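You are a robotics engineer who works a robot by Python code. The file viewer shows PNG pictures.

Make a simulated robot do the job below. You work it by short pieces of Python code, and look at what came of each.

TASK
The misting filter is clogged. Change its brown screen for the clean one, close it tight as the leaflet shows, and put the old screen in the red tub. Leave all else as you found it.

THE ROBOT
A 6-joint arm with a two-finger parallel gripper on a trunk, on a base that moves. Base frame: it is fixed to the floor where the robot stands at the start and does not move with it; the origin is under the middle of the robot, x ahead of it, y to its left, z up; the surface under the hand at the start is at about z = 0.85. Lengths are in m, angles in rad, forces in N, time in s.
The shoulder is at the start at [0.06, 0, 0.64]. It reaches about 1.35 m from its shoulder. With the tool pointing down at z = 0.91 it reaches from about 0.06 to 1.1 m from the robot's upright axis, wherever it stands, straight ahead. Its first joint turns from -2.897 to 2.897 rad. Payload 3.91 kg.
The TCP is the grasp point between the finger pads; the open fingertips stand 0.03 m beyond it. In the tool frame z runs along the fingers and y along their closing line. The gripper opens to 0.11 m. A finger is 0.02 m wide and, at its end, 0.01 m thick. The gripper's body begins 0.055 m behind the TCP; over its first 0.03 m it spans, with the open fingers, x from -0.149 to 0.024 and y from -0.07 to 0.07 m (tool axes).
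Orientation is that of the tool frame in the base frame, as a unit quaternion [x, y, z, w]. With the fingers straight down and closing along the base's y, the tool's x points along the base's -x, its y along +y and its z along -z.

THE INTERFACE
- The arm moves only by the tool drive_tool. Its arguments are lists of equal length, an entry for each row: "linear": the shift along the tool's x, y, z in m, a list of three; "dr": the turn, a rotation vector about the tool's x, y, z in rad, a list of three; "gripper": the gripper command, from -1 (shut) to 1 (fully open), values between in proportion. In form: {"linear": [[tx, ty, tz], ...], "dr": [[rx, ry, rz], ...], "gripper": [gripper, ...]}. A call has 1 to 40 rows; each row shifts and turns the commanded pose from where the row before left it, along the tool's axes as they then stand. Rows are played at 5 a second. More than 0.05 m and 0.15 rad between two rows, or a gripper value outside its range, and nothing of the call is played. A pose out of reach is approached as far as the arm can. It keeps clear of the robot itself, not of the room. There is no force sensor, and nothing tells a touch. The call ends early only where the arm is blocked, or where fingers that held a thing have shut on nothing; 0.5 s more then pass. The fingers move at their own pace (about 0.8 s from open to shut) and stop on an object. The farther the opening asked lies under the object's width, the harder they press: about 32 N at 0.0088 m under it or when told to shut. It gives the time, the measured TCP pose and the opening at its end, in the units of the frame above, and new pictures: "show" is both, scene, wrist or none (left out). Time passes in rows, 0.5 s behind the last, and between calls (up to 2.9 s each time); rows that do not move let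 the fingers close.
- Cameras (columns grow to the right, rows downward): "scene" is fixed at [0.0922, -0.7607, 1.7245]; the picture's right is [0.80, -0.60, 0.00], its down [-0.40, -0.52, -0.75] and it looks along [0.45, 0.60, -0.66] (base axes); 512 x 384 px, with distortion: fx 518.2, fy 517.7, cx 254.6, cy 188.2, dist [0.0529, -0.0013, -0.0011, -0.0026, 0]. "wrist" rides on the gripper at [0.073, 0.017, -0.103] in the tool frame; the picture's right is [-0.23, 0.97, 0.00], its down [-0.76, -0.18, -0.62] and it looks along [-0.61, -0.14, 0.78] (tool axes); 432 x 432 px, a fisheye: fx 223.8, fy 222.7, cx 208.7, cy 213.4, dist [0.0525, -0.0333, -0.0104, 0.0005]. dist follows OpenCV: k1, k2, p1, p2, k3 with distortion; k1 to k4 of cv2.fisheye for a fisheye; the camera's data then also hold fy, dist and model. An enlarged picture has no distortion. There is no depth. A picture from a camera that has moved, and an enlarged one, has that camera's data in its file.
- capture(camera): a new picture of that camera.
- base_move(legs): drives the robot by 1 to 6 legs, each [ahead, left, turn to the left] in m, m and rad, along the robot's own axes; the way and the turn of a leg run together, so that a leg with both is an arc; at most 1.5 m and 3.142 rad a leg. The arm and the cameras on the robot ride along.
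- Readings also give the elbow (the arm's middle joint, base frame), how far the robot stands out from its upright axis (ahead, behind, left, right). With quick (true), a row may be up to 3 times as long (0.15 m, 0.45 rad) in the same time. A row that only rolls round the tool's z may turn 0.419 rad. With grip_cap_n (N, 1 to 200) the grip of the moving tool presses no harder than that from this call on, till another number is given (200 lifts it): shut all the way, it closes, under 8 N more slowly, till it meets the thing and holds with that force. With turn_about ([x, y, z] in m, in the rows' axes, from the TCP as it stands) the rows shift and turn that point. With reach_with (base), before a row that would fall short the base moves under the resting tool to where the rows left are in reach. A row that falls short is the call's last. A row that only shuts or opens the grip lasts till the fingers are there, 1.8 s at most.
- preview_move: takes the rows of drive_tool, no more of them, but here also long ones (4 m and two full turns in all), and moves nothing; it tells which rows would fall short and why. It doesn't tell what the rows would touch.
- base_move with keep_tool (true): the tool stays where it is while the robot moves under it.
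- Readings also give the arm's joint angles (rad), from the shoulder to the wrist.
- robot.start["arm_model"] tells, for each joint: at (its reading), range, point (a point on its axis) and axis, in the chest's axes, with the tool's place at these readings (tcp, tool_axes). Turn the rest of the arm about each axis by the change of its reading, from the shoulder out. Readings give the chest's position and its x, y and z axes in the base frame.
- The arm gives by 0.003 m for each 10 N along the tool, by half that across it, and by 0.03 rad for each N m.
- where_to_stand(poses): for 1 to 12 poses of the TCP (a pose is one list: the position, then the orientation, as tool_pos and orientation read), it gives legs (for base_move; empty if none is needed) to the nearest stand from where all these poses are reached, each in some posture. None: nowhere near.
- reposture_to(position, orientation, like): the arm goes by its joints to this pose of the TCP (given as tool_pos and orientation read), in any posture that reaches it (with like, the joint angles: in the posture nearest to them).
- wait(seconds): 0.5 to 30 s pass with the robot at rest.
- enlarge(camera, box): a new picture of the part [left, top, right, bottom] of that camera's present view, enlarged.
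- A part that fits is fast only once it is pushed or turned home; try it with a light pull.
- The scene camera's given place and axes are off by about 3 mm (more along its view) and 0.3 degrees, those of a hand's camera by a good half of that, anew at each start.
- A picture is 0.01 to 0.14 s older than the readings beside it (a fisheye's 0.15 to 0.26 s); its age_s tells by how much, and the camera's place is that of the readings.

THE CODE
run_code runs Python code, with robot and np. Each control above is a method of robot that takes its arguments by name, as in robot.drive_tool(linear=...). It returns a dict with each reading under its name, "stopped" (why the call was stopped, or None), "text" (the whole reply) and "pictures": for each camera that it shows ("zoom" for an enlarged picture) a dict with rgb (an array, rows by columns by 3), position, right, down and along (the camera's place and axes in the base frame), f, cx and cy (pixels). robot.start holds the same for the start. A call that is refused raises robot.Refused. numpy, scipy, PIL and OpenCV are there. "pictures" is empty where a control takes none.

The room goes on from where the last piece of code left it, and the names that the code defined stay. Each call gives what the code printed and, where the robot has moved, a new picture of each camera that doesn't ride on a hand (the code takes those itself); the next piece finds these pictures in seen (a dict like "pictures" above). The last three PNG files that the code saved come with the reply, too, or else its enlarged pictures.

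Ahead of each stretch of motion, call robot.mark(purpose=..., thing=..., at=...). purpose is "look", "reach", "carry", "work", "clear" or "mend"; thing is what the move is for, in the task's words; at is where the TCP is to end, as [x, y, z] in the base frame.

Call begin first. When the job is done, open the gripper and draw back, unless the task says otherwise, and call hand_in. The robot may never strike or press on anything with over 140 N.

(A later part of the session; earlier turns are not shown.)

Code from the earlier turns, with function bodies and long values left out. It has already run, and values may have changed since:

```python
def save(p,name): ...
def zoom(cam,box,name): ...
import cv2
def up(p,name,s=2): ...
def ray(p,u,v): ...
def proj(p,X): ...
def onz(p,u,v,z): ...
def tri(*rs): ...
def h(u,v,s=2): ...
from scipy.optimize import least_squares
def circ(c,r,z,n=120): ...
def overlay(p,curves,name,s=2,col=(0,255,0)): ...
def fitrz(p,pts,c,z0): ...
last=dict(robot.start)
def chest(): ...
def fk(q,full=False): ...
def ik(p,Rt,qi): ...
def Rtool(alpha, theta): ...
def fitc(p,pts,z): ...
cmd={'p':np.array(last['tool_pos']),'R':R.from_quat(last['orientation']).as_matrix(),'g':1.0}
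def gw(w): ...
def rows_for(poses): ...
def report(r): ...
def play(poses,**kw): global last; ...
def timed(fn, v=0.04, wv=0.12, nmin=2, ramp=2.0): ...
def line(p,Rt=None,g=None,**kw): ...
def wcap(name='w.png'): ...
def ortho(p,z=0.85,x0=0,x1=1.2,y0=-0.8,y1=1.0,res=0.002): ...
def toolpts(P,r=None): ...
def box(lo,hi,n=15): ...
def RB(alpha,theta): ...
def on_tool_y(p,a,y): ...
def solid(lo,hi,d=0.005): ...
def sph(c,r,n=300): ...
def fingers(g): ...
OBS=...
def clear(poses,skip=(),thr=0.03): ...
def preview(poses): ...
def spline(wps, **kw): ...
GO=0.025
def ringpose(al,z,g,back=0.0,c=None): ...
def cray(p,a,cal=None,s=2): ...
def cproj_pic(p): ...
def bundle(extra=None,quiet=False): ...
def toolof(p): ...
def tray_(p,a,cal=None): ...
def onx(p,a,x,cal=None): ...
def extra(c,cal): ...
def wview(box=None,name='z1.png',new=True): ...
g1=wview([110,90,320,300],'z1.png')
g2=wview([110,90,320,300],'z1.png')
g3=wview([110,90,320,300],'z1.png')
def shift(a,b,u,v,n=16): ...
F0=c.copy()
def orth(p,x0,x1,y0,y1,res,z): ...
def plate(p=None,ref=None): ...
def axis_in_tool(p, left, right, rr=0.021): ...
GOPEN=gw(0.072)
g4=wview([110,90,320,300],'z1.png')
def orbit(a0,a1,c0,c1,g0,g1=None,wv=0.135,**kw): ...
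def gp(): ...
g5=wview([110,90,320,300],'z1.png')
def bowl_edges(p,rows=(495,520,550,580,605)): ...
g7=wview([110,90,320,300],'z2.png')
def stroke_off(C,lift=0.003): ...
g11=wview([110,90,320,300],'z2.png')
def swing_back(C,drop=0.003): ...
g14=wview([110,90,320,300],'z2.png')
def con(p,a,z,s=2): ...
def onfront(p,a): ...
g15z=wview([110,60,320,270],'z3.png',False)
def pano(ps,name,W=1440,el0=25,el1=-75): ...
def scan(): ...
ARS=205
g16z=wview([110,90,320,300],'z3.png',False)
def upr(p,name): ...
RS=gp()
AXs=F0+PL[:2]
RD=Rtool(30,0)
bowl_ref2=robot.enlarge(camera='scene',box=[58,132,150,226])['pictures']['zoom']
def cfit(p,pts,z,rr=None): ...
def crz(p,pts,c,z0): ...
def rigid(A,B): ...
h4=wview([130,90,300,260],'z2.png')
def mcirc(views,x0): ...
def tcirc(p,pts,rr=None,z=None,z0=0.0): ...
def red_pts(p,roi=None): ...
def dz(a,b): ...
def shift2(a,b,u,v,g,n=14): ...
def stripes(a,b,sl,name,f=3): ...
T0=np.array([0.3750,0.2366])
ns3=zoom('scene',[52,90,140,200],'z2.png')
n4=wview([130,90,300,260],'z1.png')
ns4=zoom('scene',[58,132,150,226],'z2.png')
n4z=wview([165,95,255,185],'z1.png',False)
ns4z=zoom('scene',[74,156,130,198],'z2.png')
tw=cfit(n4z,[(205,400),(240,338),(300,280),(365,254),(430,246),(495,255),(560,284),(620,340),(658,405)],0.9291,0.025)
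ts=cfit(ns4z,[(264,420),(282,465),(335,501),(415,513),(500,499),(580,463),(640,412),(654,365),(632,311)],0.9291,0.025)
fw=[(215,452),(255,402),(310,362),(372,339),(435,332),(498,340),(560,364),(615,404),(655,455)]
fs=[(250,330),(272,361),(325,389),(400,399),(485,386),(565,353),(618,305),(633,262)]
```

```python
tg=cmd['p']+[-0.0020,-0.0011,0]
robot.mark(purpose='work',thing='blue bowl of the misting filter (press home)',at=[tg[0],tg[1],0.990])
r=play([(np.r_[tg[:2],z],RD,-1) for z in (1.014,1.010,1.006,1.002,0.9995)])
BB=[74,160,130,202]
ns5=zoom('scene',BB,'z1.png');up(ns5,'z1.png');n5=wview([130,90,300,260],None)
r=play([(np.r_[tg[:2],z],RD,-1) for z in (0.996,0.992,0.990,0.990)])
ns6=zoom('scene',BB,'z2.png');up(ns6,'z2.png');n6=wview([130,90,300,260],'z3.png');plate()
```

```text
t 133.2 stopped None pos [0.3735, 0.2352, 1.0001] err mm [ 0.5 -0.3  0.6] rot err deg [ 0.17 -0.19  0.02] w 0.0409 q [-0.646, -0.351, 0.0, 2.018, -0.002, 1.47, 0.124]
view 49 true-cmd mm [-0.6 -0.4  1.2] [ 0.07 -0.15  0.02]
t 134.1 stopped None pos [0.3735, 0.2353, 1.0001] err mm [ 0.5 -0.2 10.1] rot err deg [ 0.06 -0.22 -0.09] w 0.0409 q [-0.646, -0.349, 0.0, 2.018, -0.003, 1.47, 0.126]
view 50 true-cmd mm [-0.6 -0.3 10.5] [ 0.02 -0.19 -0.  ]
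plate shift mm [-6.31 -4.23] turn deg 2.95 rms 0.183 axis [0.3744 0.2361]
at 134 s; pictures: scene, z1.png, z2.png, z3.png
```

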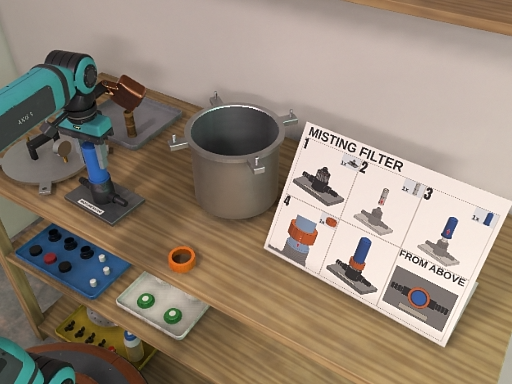

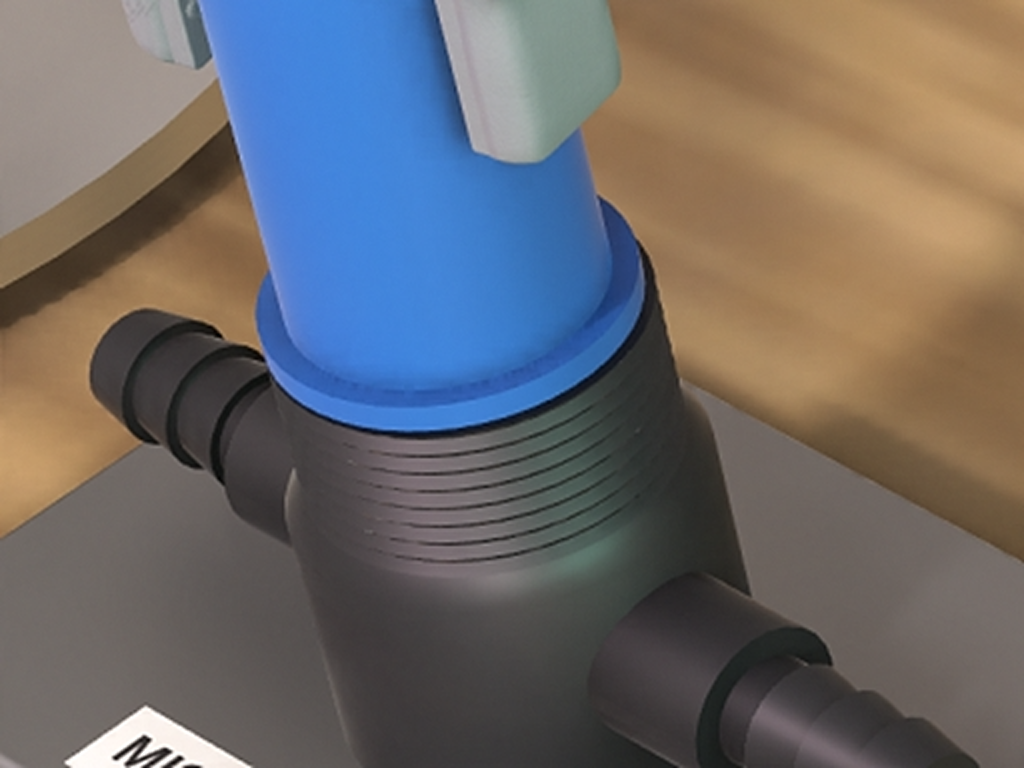

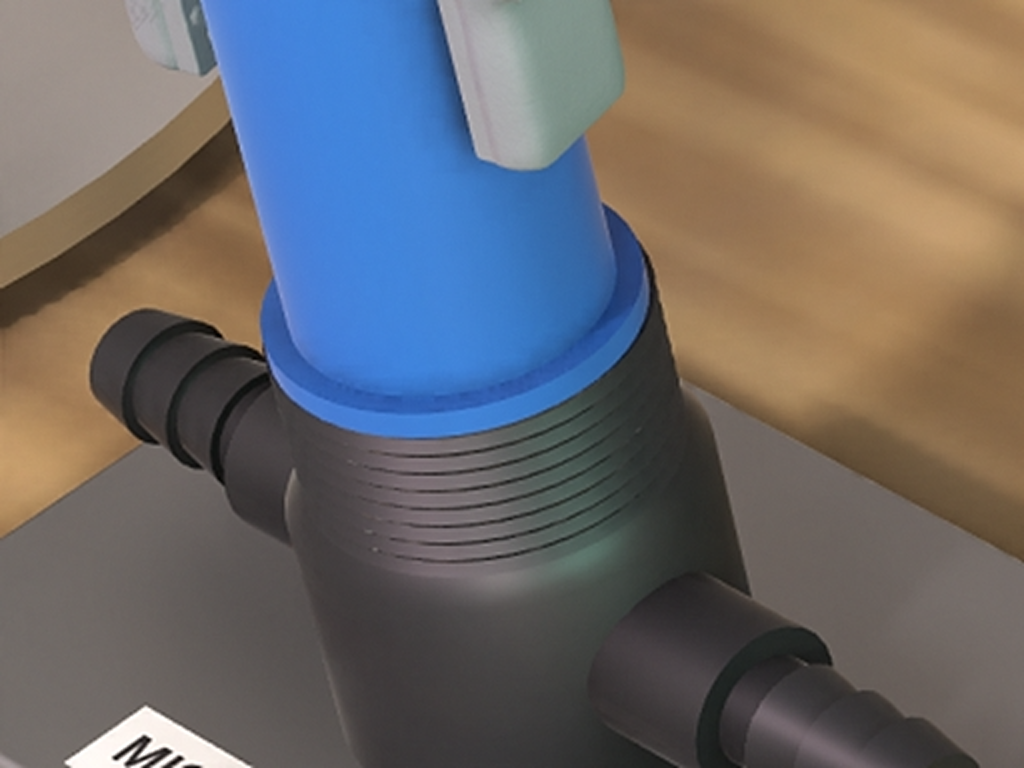

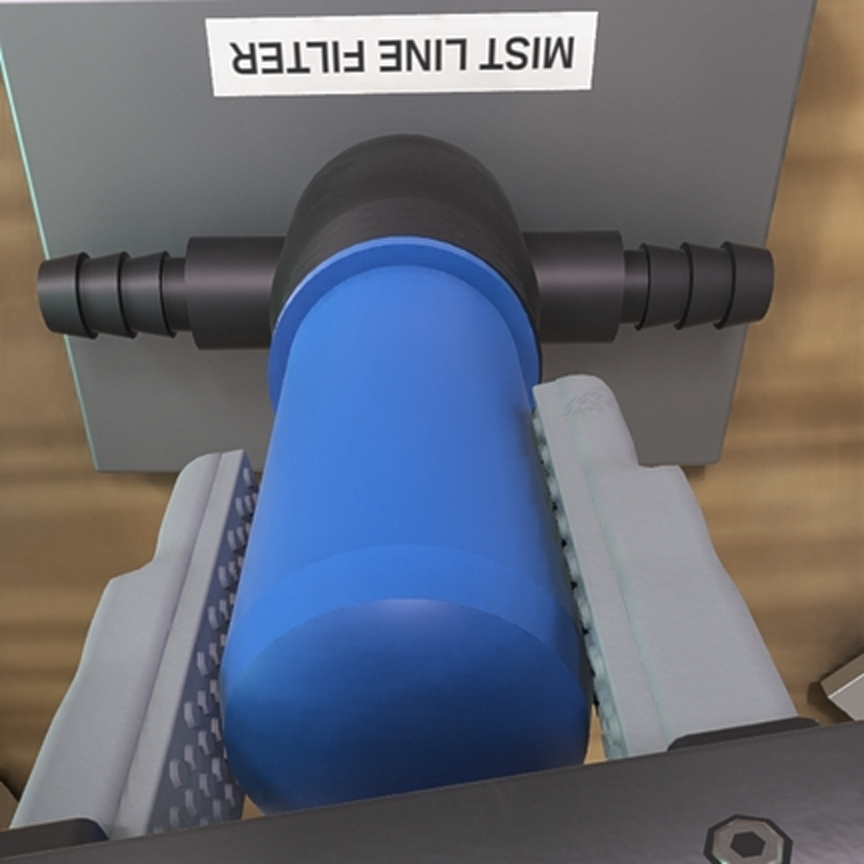

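```python
robot.mark(purpose='clear',thing='blue bowl of the misting filter',at=[tg[0],tg[1],1.08])
t2_=tg+[0.0005,0.0003,0]
r=play([(np.r_[t2_[:2],z],RD,-1) for z in (0.996,0.999,0.999)]+[(np.r_[t2_[:2],0.999],RD,gw(0.068))])
OBS['bowl']=(AXs[0],AXs[1],0.0212,1.032);OBS.pop('bowl2');OBS['ringb']=(RS[0],RS[1],0.0295,0.874)
RG_=np.array([RS[0]+0.0005,RS[1]+0.0005,0.8637])
robot.mark(purpose='reach',thing='ring nut of the misting filter',at=ringpose(ARS,RG_[2],0,c=RG_)[0].tolist())
pre=ringpose(ARS,RG_[2]+0.012,gw(0.078),0.01,c=RG_)
P=spline([(cmd['p']+[0,0,0.095],RD,gw(0.07)),(np.array([0.385,0.08,1.07]),RB(208,15),gw(0.075)),(pre[0]+[-0.008,0,0.06],pre[1],pre[2]),pre],rad=0.04);clear(P);print(len(P))
r=play(P)
q1=wview([110,70,320,280],'z1.png')
bowl_new=zoom('scene',BB,'z2.png');up(bowl_new,'z2.png');plate()
b2=robot.enlarge(camera='scene',box=[58,132,150,226])['pictures']['zoom'];stripes(bowl_ref2,b2,np.s_[15:300,140:320],'z3.png')
```

```text
t 135.2 stopped None pos [0.3741, 0.2352, 0.9989] err mm [ 0.6 -0.6 -0.1] rot err deg [-0.14  0.08 -0.2 ] w 0.0681 q [-0.646, -0.347, 0.0, 2.019, -0.002, 1.47, 0.126]
clearance {('fingers', 'bowl'): (0.0127, 0), ('fingers', 'ringb'): (0.01, 13), ('fingers', 'bench'): (0.0212, 13)}
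14
t 138.7 stopped None pos [0.4025, -0.0628, 0.9025] err mm [-1.6 -1.8 -0. ] rot err deg [ 0.02  0.13 -0.15] w 0.077 q [0.487, -0.583, 0.0, 2.421, 0.675, 0.955, -1.222]
view 51 true-cmd mm [-1.2 -1.2  0.5] [-0.02  0.1  -0.15]
plate shift mm [-6.31 -4.23] turn deg 2.95 rms 0.183 axis [0.3744 0.2361]
at 139 s; pictures: scene, z1.png, z2.png, z3.png
```

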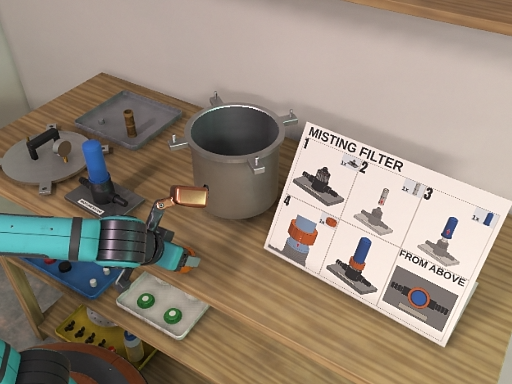

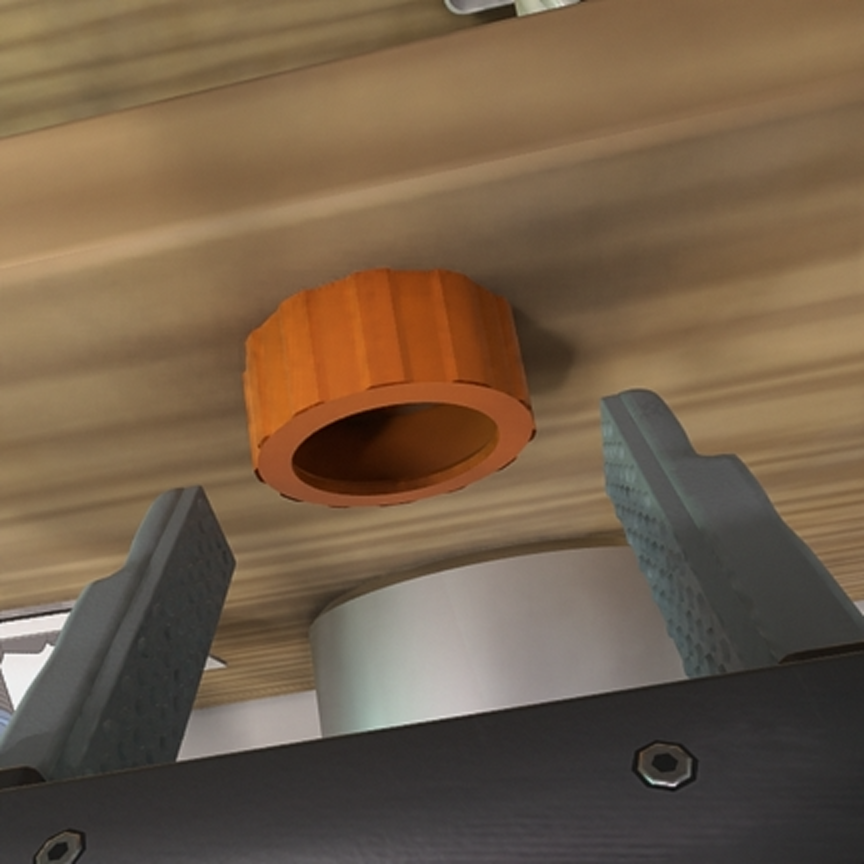

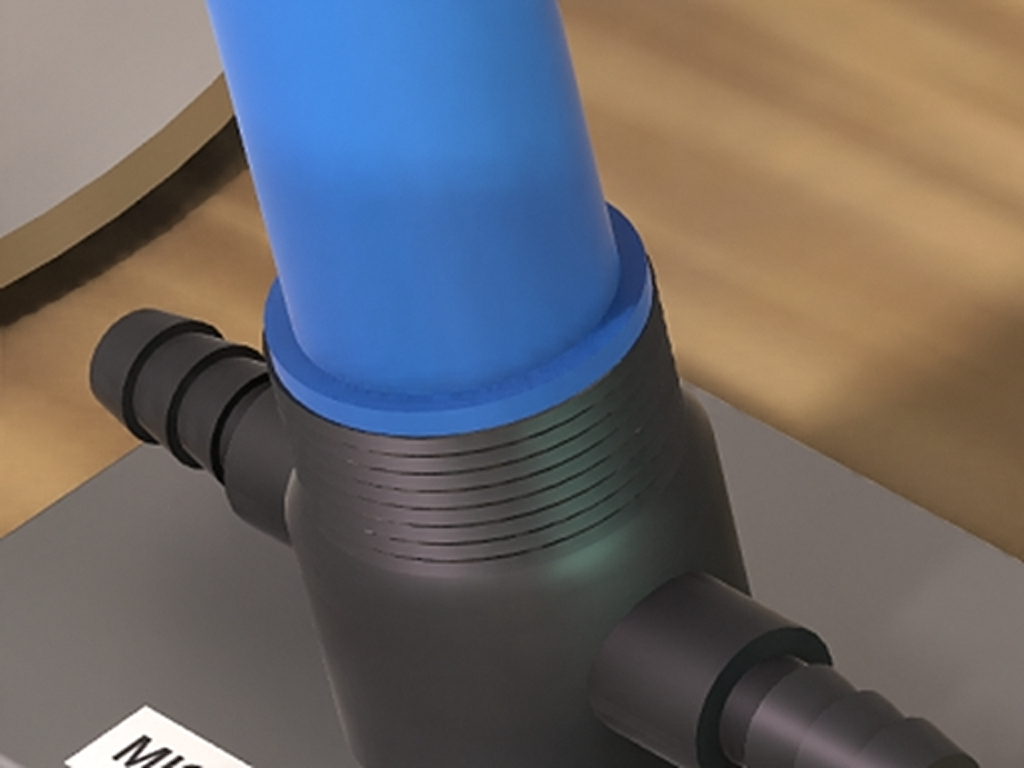

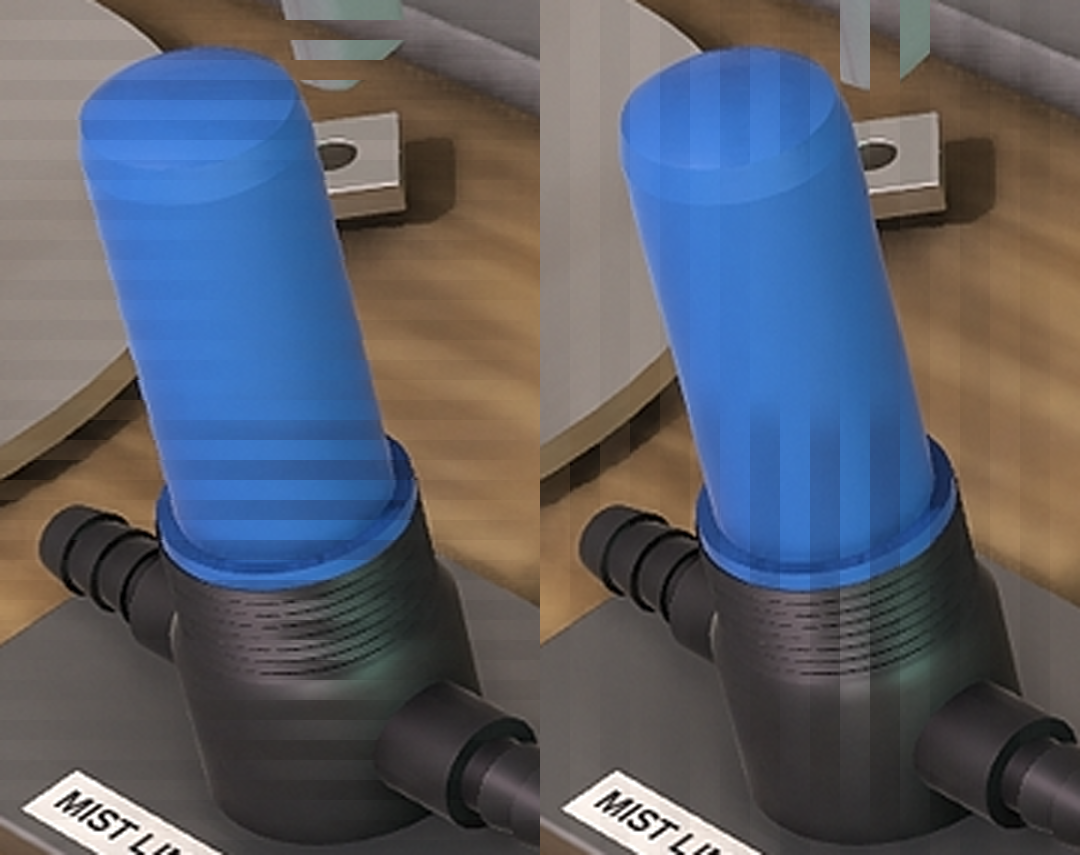

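```python
def hcirc(p,pts,rr):
    # level circle, relative to the grip point, world axes
    tp,Rt=toolof(p);G=tp+GO*Rt[:,2];rs=[cray(p,a) for a in pts]
    cp=cproj_pic(p);t=np.linspace(0,2*np.pi,1441);Q=np.array([h(*a) for a in pts])
    def f(x):
        C=proj(cp,G+x/1000+rr*np.stack([np.cos(t),np.sin(t),0*t],1));out=[]
        for q in Q:
            i=np.argmin(np.linalg.norm(C[:-1]-q,axis=1));d=C[i+1]-C[i];d/=np.linalg.norm(d);e=q-C[i];out.append(e[0]*d[1]-e[1]*d[0])
        return out
    s=least_squares(f,[0.1,0.1,5.]);fw=Rt[:,2]*[1,1,0];fw/=np.linalg.norm(fw)
    print('world mm',s.x.round(2),'fwd',round(s.x@fw,2),'y',round(s.x@Rt[:,1],2),'res px',np.abs(s.fun).max().round(2));return s.x/1000
inh=hcirc(g16z,[(294,461),(320,431),(380,410),(440,403),(500,408),(529,425),(500,455),(440,474),(370,482),(315,476)],0.0218)
now=hcirc(q1,[(292,465),(312,434),(360,411),(420,402),(475,409),(498,431),(478,461),(425,486),(365,494),(315,487)],0.0218)
inh=hcirc(g16z,[(256,457),(290,420),(350,396),(450,385),(530,392),(565,412),(540,445),(470,475),(380,491),(290,485)],0.0285)
now=hcirc(q1,[(258,468),(285,425),(345,394),(425,382),(500,391),(532,420),(510,461),(445,492),(365,506),(295,499)],0.0285)
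```

```text
world mm [0.36 0.08 8.79] fwd 0.36 y -0.13 res px 0.97
world mm [  8.95   2.52 -13.45] fwd 9.18 y -1.47 res px 0.68
world mm [ 0.02 -0.28  8.64] fwd -0.1 y -0.31 res px 2.18
world mm [  6.7    1.92 -12.23] fwd 6.89 y -1.08 res px 0.76
at 139 s; pictures: none, as the robot has not moved
```

```python
tgp=cmd['p']+[0.0075,0.0027,-0.0205];Rr=cmd['R']
r=play(line(tgp,Rr,gw(0.068),v=0.012)+[(tgp,Rr,gw(0.064)),(tgp,Rr,-1)])
q2=wview([110,90,320,300],'z1.png')
cmd['p']=cmd['p']+[-0.0008,-0.0008,0]
C=np.array([AXs[0],AXs[1],1.055])
robot.mark(purpose='carry',thing='ring nut of the misting filter',at=ringpose(280,0.9335,0,c=C)[0].tolist())
G=gp();OBS.pop('ringb')
P=spline([ringpose(ARS+3,0.95,-1,c=G+[-0.005,0.008,0]),ringpose(255,1.066,-1,c=[0.385,0.12]),ringpose(280,1.068,-1,c=C),ringpose(280,1.053,-1,c=C)],rad=0.05);clear(P)
print(np.array([p[0]+GO*p[1][:,2] for p in P]).round(3))
if 0.055<last['grip_width']<0.06:
    r=play(P)
    q3=wview([110,60,320,270],'z2.png')
    qs3=zoom('scene',[60,110,140,190],'z3.png');up(qs3,'z3.png')
```

```text
t 141.1 stopped None pos [0.4106, -0.0587, 0.8827] err mm [-1.  -0.4  0.7] rot err deg [ 0.11 -0.07 -0.27] w 0.0576 q [0.464, -0.564, 0.0, 2.45, 0.696, 0.902, -1.241]
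view 52 true-cmd mm [-2.4 -0.4  0.8] [ 0.03  0.02 -0.19]
clearance {('fingers', 'bench'): (0.0103, 0), ('fingers', 'bowl'): (0.0101, 14)}
[[ 0.425 -0.051  0.872]
 [ 0.423 -0.049  0.901]
 [ 0.42  -0.04   0.939]
 [ 0.415 -0.018  0.968]
 [ 0.41   0.006  0.985]
 [ 0.406  0.029  1.001]
 [ 0.401  0.052  1.017]
 [ 0.395  0.075  1.034]
 [ 0.39   0.099  1.049]
 [ 0.386  0.125  1.06 ]
 [ 0.382  0.153  1.066]
 [ 0.379  0.184  1.067]
 [ 0.376  0.214  1.068]
 [ 0.374  0.236  1.063]
 [ 0.374  0.236  1.053]]
t 144.6 stopped None pos [0.3762, 0.2205, 1.0721] err mm [-1.   0.2 -0.1] rot err deg [0.01 0.32 0.05] w 0.0576 q [-0.258, -0.417, 0.0, 2.019, 0.7, 1.496, -1.524]
view 53 true-cmd mm [-1.6  0.2  0. ] [ 0.02  0.25 -0.02]
at 145 s; pictures: scene, z1.png, z2.png, z3.png
```

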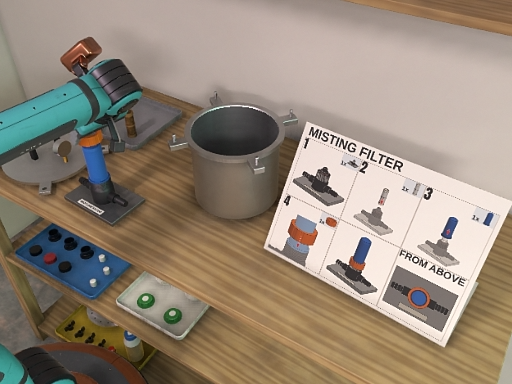

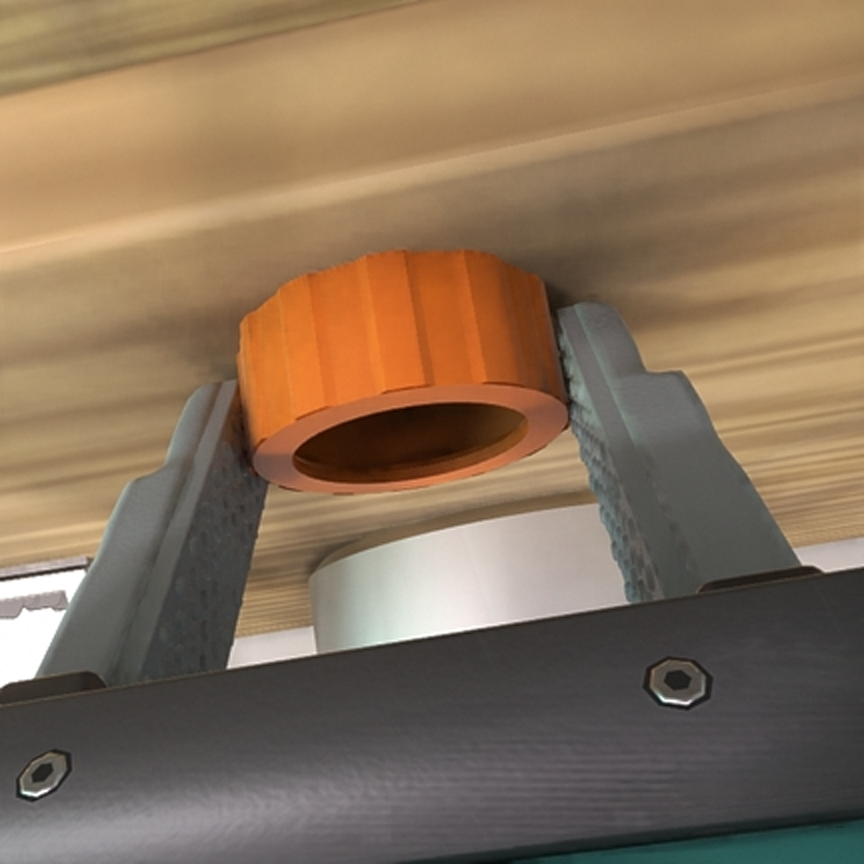

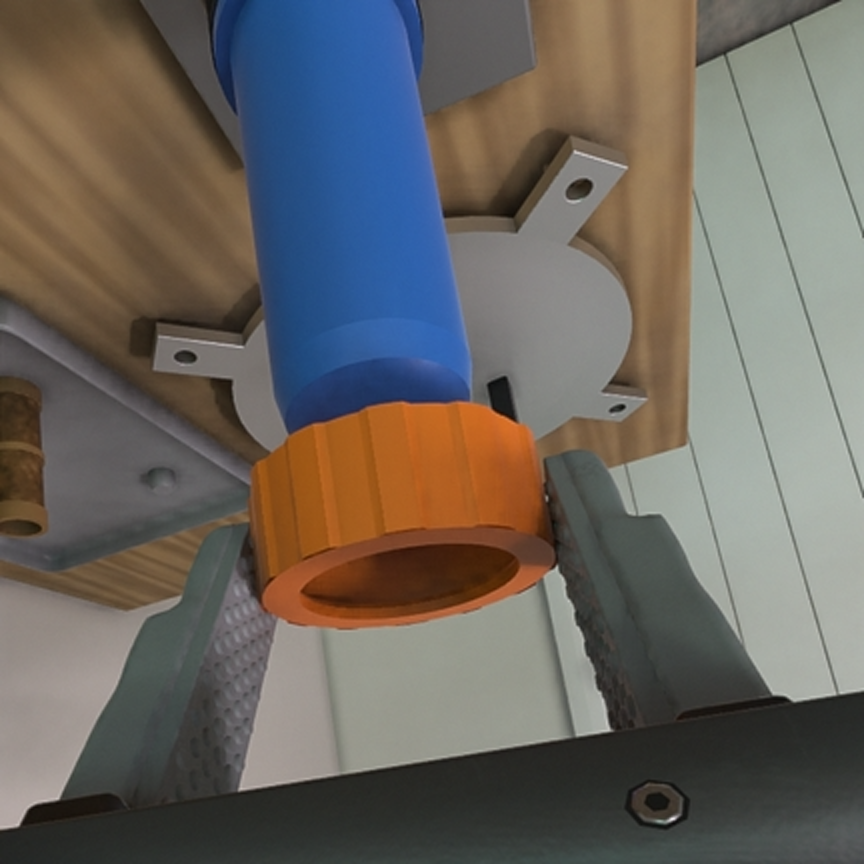

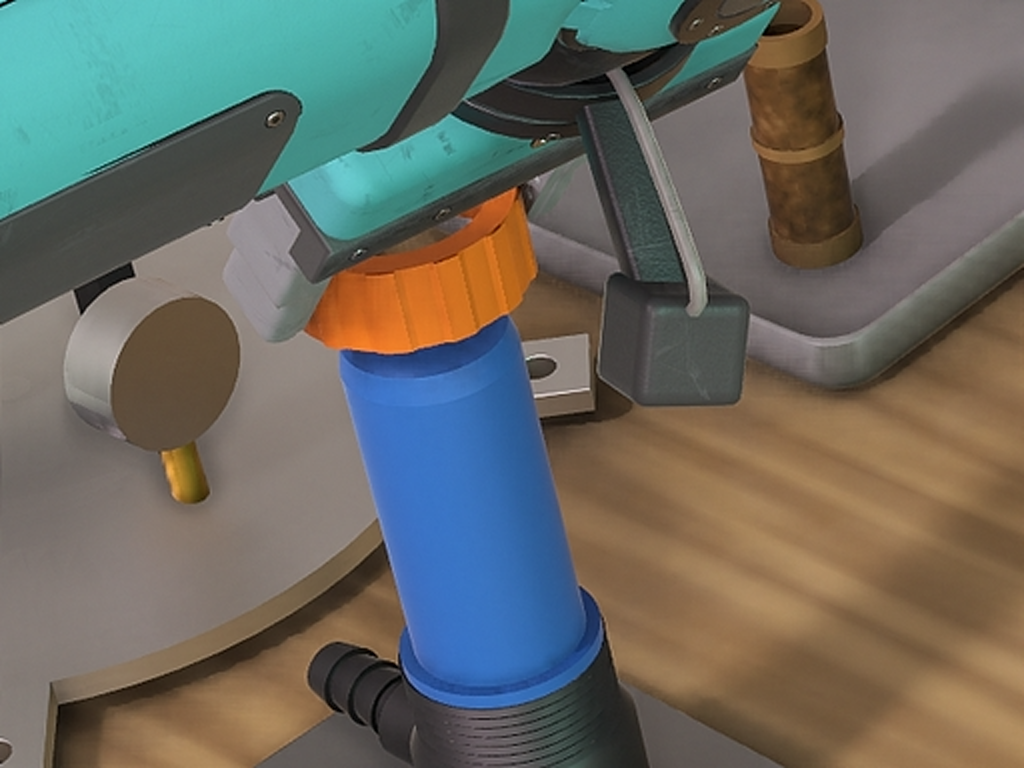

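```python
a=hcirc(q3,[(273,385),(290,350),(330,327),(380,317),(430,322),(462,342)],0.021)
b=hcirc(q3,[(286,418),(300,388),(340,366),(390,357),(440,363),(468,385)],0.019)
a0=hcirc(g15z,[(281,366),(298,331),(338,308),(388,298),(438,303),(469,323)],0.021)
axis_in_tool(q3,[(236,110),(253,240),(271,370)],[(424,118),(447,240),(467,340)])
axis_in_tool(g15z,[(246,110),(263,240),(279,360)],[(433,118),(457,240),(474,330)])
print(toolof(q3)[0]+GO*toolof(q3)[1][:,2],gp())
for z in (1.040,1.041,1.042): print(cfit(qs3,[(312,334),(345,350),(400,354),(455,342),(505,315),(535,275)],z,0.029))
```

```text
world mm [  1.11   0.64 -36.89] fwd 0.43 y -1.36 res px 0.51
world mm [  1.    -2.97 -27.39] fwd -3.1 y -0.58 res px 0.66
world mm [ -0.84  -0.46 -39.84] fwd -0.32 y 0.87 res px 0.71
axis [0.3738 0.2361] off grip point: fwd -0.4 y -0.99
axis [0.3744 0.236 ] off grip point: fwd 0.02 y 0.73
[0.3727 0.2364 1.053 ] [0.3744 0.2361 1.053 ]
(array([0.3747, 0.2363]), 0.00093)
(array([0.3743, 0.2349]), 0.00094)
(array([0.3739, 0.2335]), 0.00096)
at 145 s; pictures: none, as the robot has not moved
```

```python
cmd['p']=cmd['p']+[-0.0012,0.0,0]
C=np.array([AXs[0],AXs[1],0.9315])
zs_=[1.048,1.038,1.026,1.012,0.996,0.980,0.965,0.953,0.944,0.938,0.934,0.9315]
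r=play([ringpose(280,z,-1,c=C) for z in zs_])
q4=wview([110,90,320,300],'z1.png');PL=plate()
print([shift(q2,q4,*uv,n=12) for uv in [(330,400),(500,385)]])
```

```text
t 147.3 stopped None pos [0.3783, 0.2226, 0.9519] err mm [1.1 2.3 1.2] rot err deg [ 0.19 -0.03  0.09] w 0.0576 q [-0.26, -0.401, 0.0, 2.229, 0.726, 1.319, -1.677]
view 54 true-cmd mm [0.3 1.6 1.5] [ 0.1  -0.03  0.08]
plate shift mm [-6.19 -4.73] turn deg 3.04 rms 0.181 axis [0.3745 0.2356]
[(array([-4.83,  1.54]), 0.809), None]
at 147 s; pictures: scene, z1.png
```

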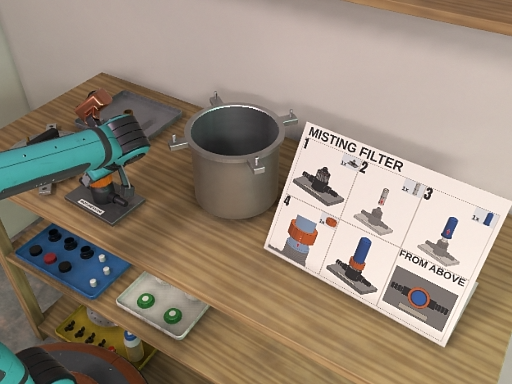

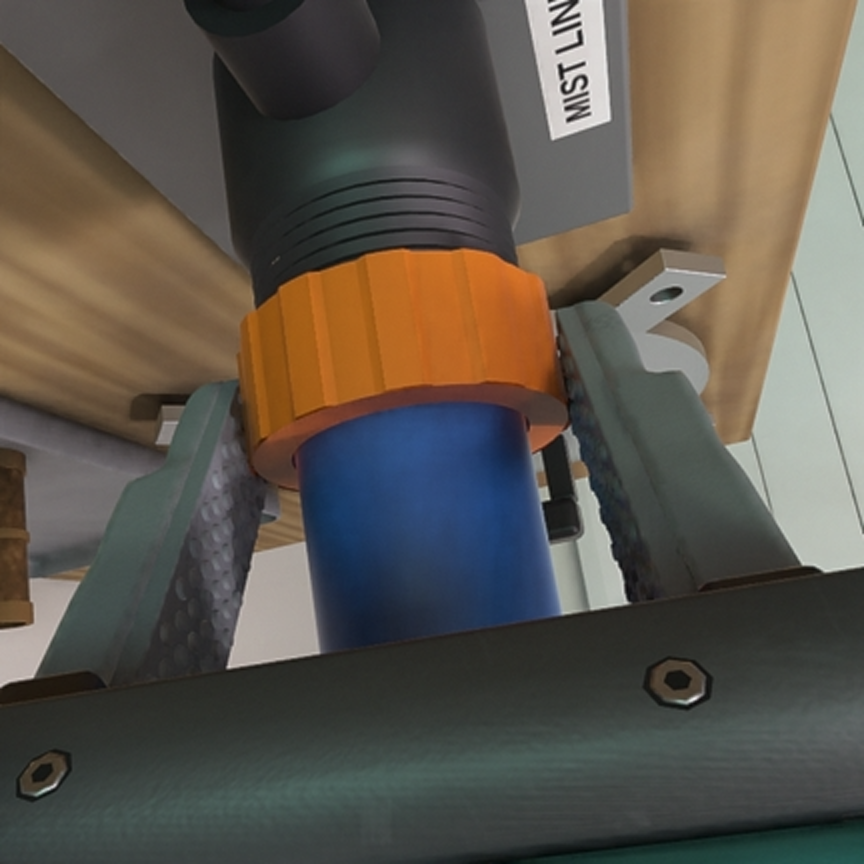

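```python
q4=wview([110,90,320,300],'z1.png');PL=plate()
def gap(p,u0=395,u1=425):
    im=cv2.resize(p['rgb'],None,fx=2,fy=2,interpolation=cv2.INTER_CUBIC).astype(float)[:,u0:u1].mean(1)
    o=im[:,0]-im[:,2];thr=o[270:300].mean()/2;vb=150+np.argmax(o[150:]>thr);vb=vb-(o[vb]-thr)/(o[vb]-o[vb-1])
    g=im.mean(1);from scipy.ndimage import median_filter;from scipy.signal import find_peaks
    d=1-g/median_filter(g,11);pk,_=find_peaks(d[150:int(vb)-2],height=0.2,distance=8);pk+=150
    print('ring bottom',round(vb,1),'lines',pk,'gap',round(vb-pk[0],1) if len(pk) else None)
for p in (g1,g2,g3,g4,g5,g7,g11,g14,q4): gap(p)
```

```text
view 55 true-cmd mm [0.3 1.6 1.5] [ 0.1  -0.03  0.08]
plate shift mm [-6.19 -4.73] turn deg 3.04 rms 0.181 axis [0.3745 0.2356]
ring bottom 252.0 lines [223 240] gap 29.0
ring bottom 251.4 lines [221 237] gap 30.4
ring bottom 251.7 lines [215 232] gap 36.7
ring bottom 258.6 lines [222 238] gap 36.6
ring bottom 253.9 lines [215 232] gap 38.9
ring bottom 251.8 lines [205 221 238] gap 46.8
ring bottom 250.7 lines [198 214 231] gap 52.7
ring bottom 252.1 lines [175 191 207 224 241] gap 77.1
ring bottom 249.3 lines [180 196 213 229] gap 69.3
at 147 s; pictures: z1.png
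```

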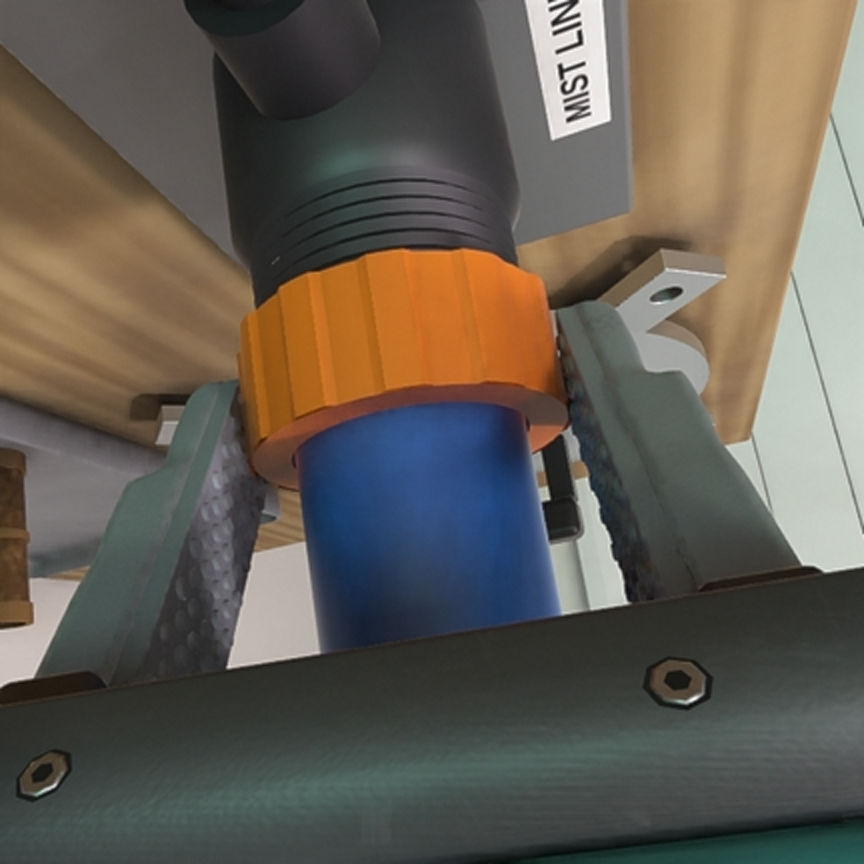

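```python
AXs=F0+PL[:2]
C0=gp();C1=np.array([AXs[0],AXs[1]+0.0002,0.9290])
robot.mark(purpose='work',thing='ring nut of the misting filter (screw on)',at=ringpose(90,0.928,0,c=C1)[0].tolist())
r=play(orbit(280,255,C0,C1,-1,wv=0.09))
q5=wview([110,90,320,300],'z1.png');gap(q5);PL=plate()
```

```text
t 149.0 stopped None pos [0.3711, 0.2208, 0.9528] err mm [0.7 0.5 4.6] rot err deg [ 0.52 -0.18  0.09] w 0.0576 q [-0.321, -0.517, 0.0, 2.3, 0.684, 1.037, -1.251]
view 56 true-cmd mm [1.2 2.5 4.1] [ 0.48 -0.17  0.19]
ring bottom 251.0 lines [190 207 223 241] gap 61.0
plate shift mm [-6.21 -4.77] turn deg 3.02 rms 0.507 axis [0.3745 0.2356]
at 149 s; pictures: scene, z1.png
```

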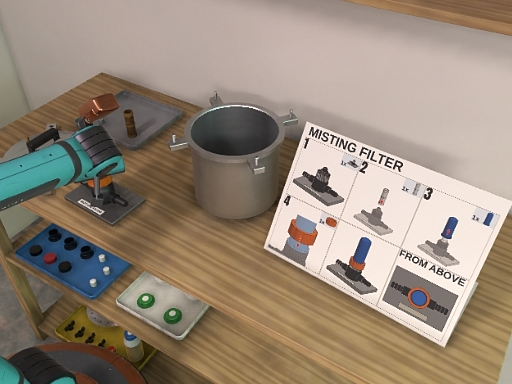

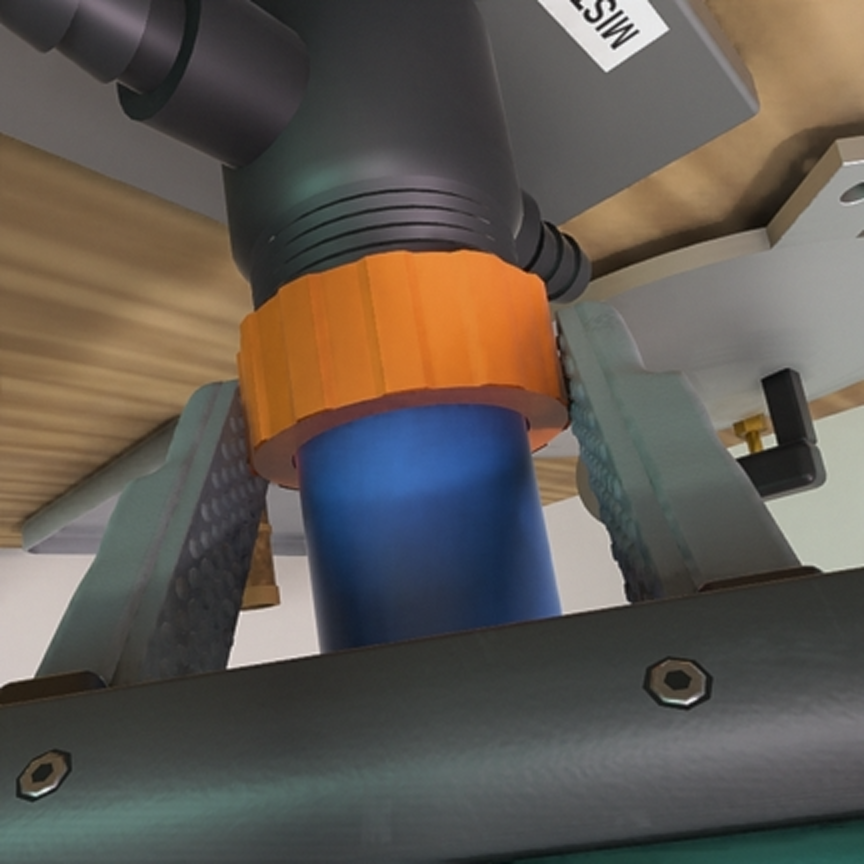

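```python
C1=np.array([AXs[0],AXs[1],0.9298])
r=play(orbit(255,90,gp(),C1,-1,wv=0.1))
q6=wview([110,90,320,300],'z1.png');gap(q6);PL=plate()
```

```text
t 155.6 stopped None pos [0.3752, 0.2496, 0.9506] err mm [ 0.7 -2.1  1.6] rot err deg [-0.46  0.05 -0.1 ] w 0.0576 q [-0.885, -0.143, 0.0, 2.03, -0.438, 1.815, 2.471]
view 57 true-cmd mm [ 0.1 -1.1  2. ] [-0.52  0.04 -0.  ]
ring bottom 249.2 lines [196 213 229] gap 53.2
plate shift mm [-6.54 -5.4 ] turn deg 2.96 rms 0.189 axis [0.3742 0.2349]
at 156 s; pictures: scene, z1.png
```

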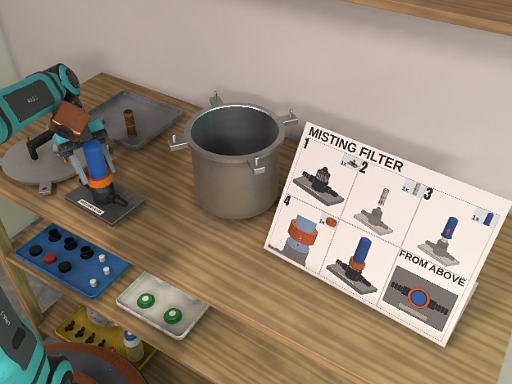

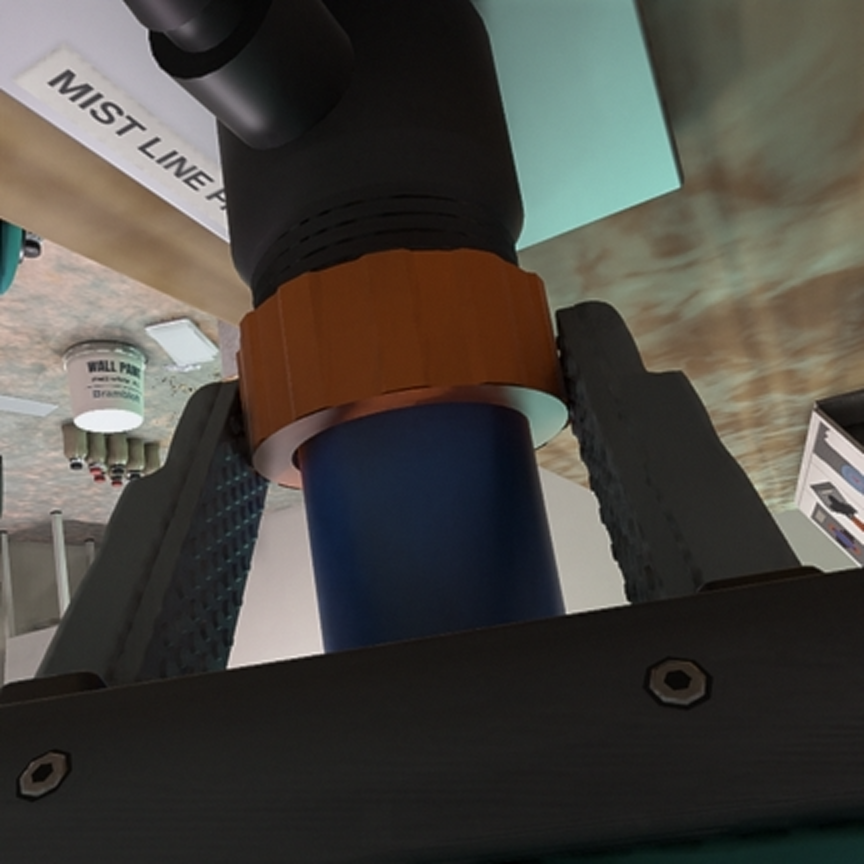

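```python
A1,A2=286,85
def swing_on(a_from,C,up_=0.0015):
    robot.mark(purpose='reach',thing='ring nut of the misting filter (new grip for the next stroke)',at=ringpose(A1,C[2],0,c=C)[0].tolist())
    p0=cmd['p']+[0,0,up_]
    P=[(p0,cmd['R'],GOPEN),(p0,cmd['R'],GOPEN)]+orbit(a_from,A1,gp()+[0,0,up_],C,GOPEN);clear(P[-3:]);return play(P)
AXs=F0+PL[:2];OBS['bowl']=(AXs[0],AXs[1],0.0212,1.032);OBS['ring']=(AXs[0],AXs[1],0.0295,0.94)
preview([ringpose(a,0.928,-1,c=AXs) for a in (88,85,82,78)])
C=np.array([AXs[0],AXs[1],0.9317])
r=swing_on(90,C)
q7=wview([110,90,320,300],'z1.png');gap(q7);PL=plate()
```

```text
every row is in reach
clearance {('body', 'bowl'): (0.0118, 0), ('plate', 'bowl'): (0.0123, 2), ('housing', 'bowl'): (0.0194, 0), ('fingers', 'bowl'): (0.0148, 1), ('fingers', 'ring'): (0.0065, 1)}
t 162.1 stopped None pos [0.3789, 0.2212, 0.9512] err mm [0.3 1.7 0.3] rot err deg [ 0.    0.   -0.08] w 0.072 q [-0.257, -0.374, 0.0, 2.213, 0.716, 1.379, -1.765]
view 58 true-cmd mm [0.3 1.1 0.3] [-0.03 -0.15 -0.1 ]
ring bottom 260.7 lines [206 222 239] gap 54.7
plate shift mm [-6.54 -5.39] turn deg 2.96 rms 0.182 axis [0.3742 0.235 ]
at 162 s; pictures: scene, z1.png
```

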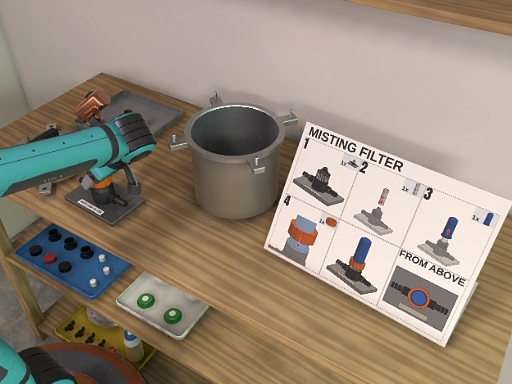

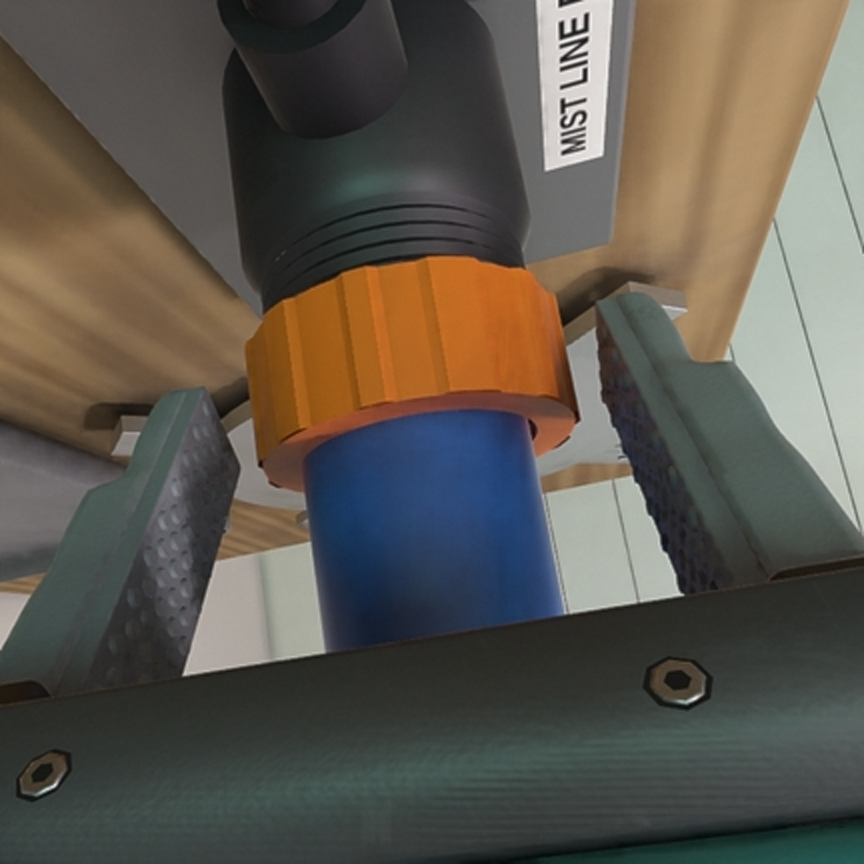

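```python
def grip_on(C,dy,dzz,df=0):
    fw=cmd['R'][:,2]*[1,1,0];fw/=np.linalg.norm(fw)
    cmd['p']=cmd['p']-(cmd['R'][:,1]*dy+np.array([0,0,dzz])+fw*df)
    tg=ringpose(A1,C[2],gw(0.064),c=C)
    return play([(tg[0],tg[1],gw(0.068)),tg,(tg[0],tg[1],-1)])
r=grip_on(C,0.0013,0.0008,-0.0005)
robot.mark(purpose='work',thing='ring nut of the misting filter (screw on)',at=ringpose(A2,C[2]-0.002,0,c=C)[0].tolist())
r=play(orbit(A1,A2,C,C+[0,0,-0.0025],-1,wv=0.1))
q8=wview([110,90,320,300],'z1.png');gap(q8);PL=plate()
```

```text
t 163.3 stopped None pos [0.3803, 0.2186, 0.9518] err mm [ 1.7 -0.9  0.9] rot err deg [ 0.06  0.14 -0.21] w 0.0575 q [-0.255, -0.375, 0.0, 2.211, 0.714, 1.382, -1.761]
t 171.3 stopped None pos [0.3761, 0.2511, 0.9492] err mm [0.5 0.1 0.8] rot err deg [-0.16 -0.18 -0.02] w 0.0575 q [-0.864, -0.131, 0.0, 2.019, -0.4, 1.834, 2.538]
view 59 true-cmd mm [-0.5 -0.1  2. ] [-0.3  -0.06 -0.18]
ring bottom 250.4 lines [207 224 240] gap 43.4
plate shift mm [-6.8  -6.55] turn deg 2.67 rms 0.189 axis [0.3739 0.2338]
at 171 s; pictures: scene, z1.png
```

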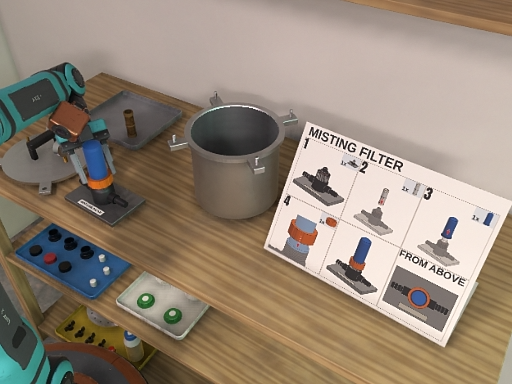

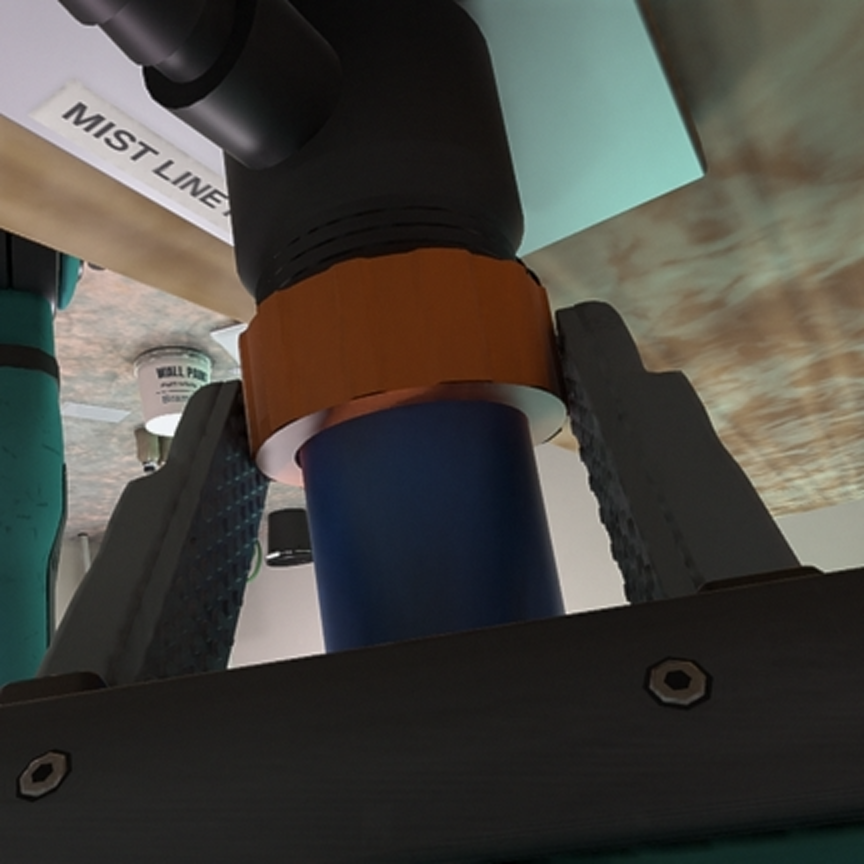

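```python
AXs=F0+PL[:2];OBS['bowl']=(AXs[0],AXs[1],0.0212,1.032);OBS['ring']=(AXs[0],AXs[1],0.0295,0.94)
C=np.array([AXs[0],AXs[1]+0.0004,0.9300])
r=swing_on(A2,C,0.0008)
q9=wview([110,90,320,300],'z1.png');gap(q9);PL=plate()
```

```text
clearance {('body', 'bowl'): (0.0114, 0), ('plate', 'bowl'): (0.0119, 1), ('housing', 'bowl'): (0.0178, 2), ('fingers', 'bowl'): (0.0147, 2), ('fingers', 'ring'): (0.0064, 2)}
t 178.0 stopped None pos [0.3793, 0.2187, 0.9487] err mm [ 0.9 -0.1 -0.5] rot err deg [ 0.44  0.04 -0.26] w 0.0719 q [-0.25, -0.377, 0.0, 2.22, 0.723, 1.377, -1.77]
view 60 true-cmd mm [0.8 0.4 0.1] [ 0.5   0.01 -0.38]
ring bottom 252.0 lines [210 227 243] gap 42.0
plate shift mm [-6.81 -6.53] turn deg 2.67 rms 0.184 axis [0.3739 0.2338]
at 178 s; pictures: scene, z1.png
```

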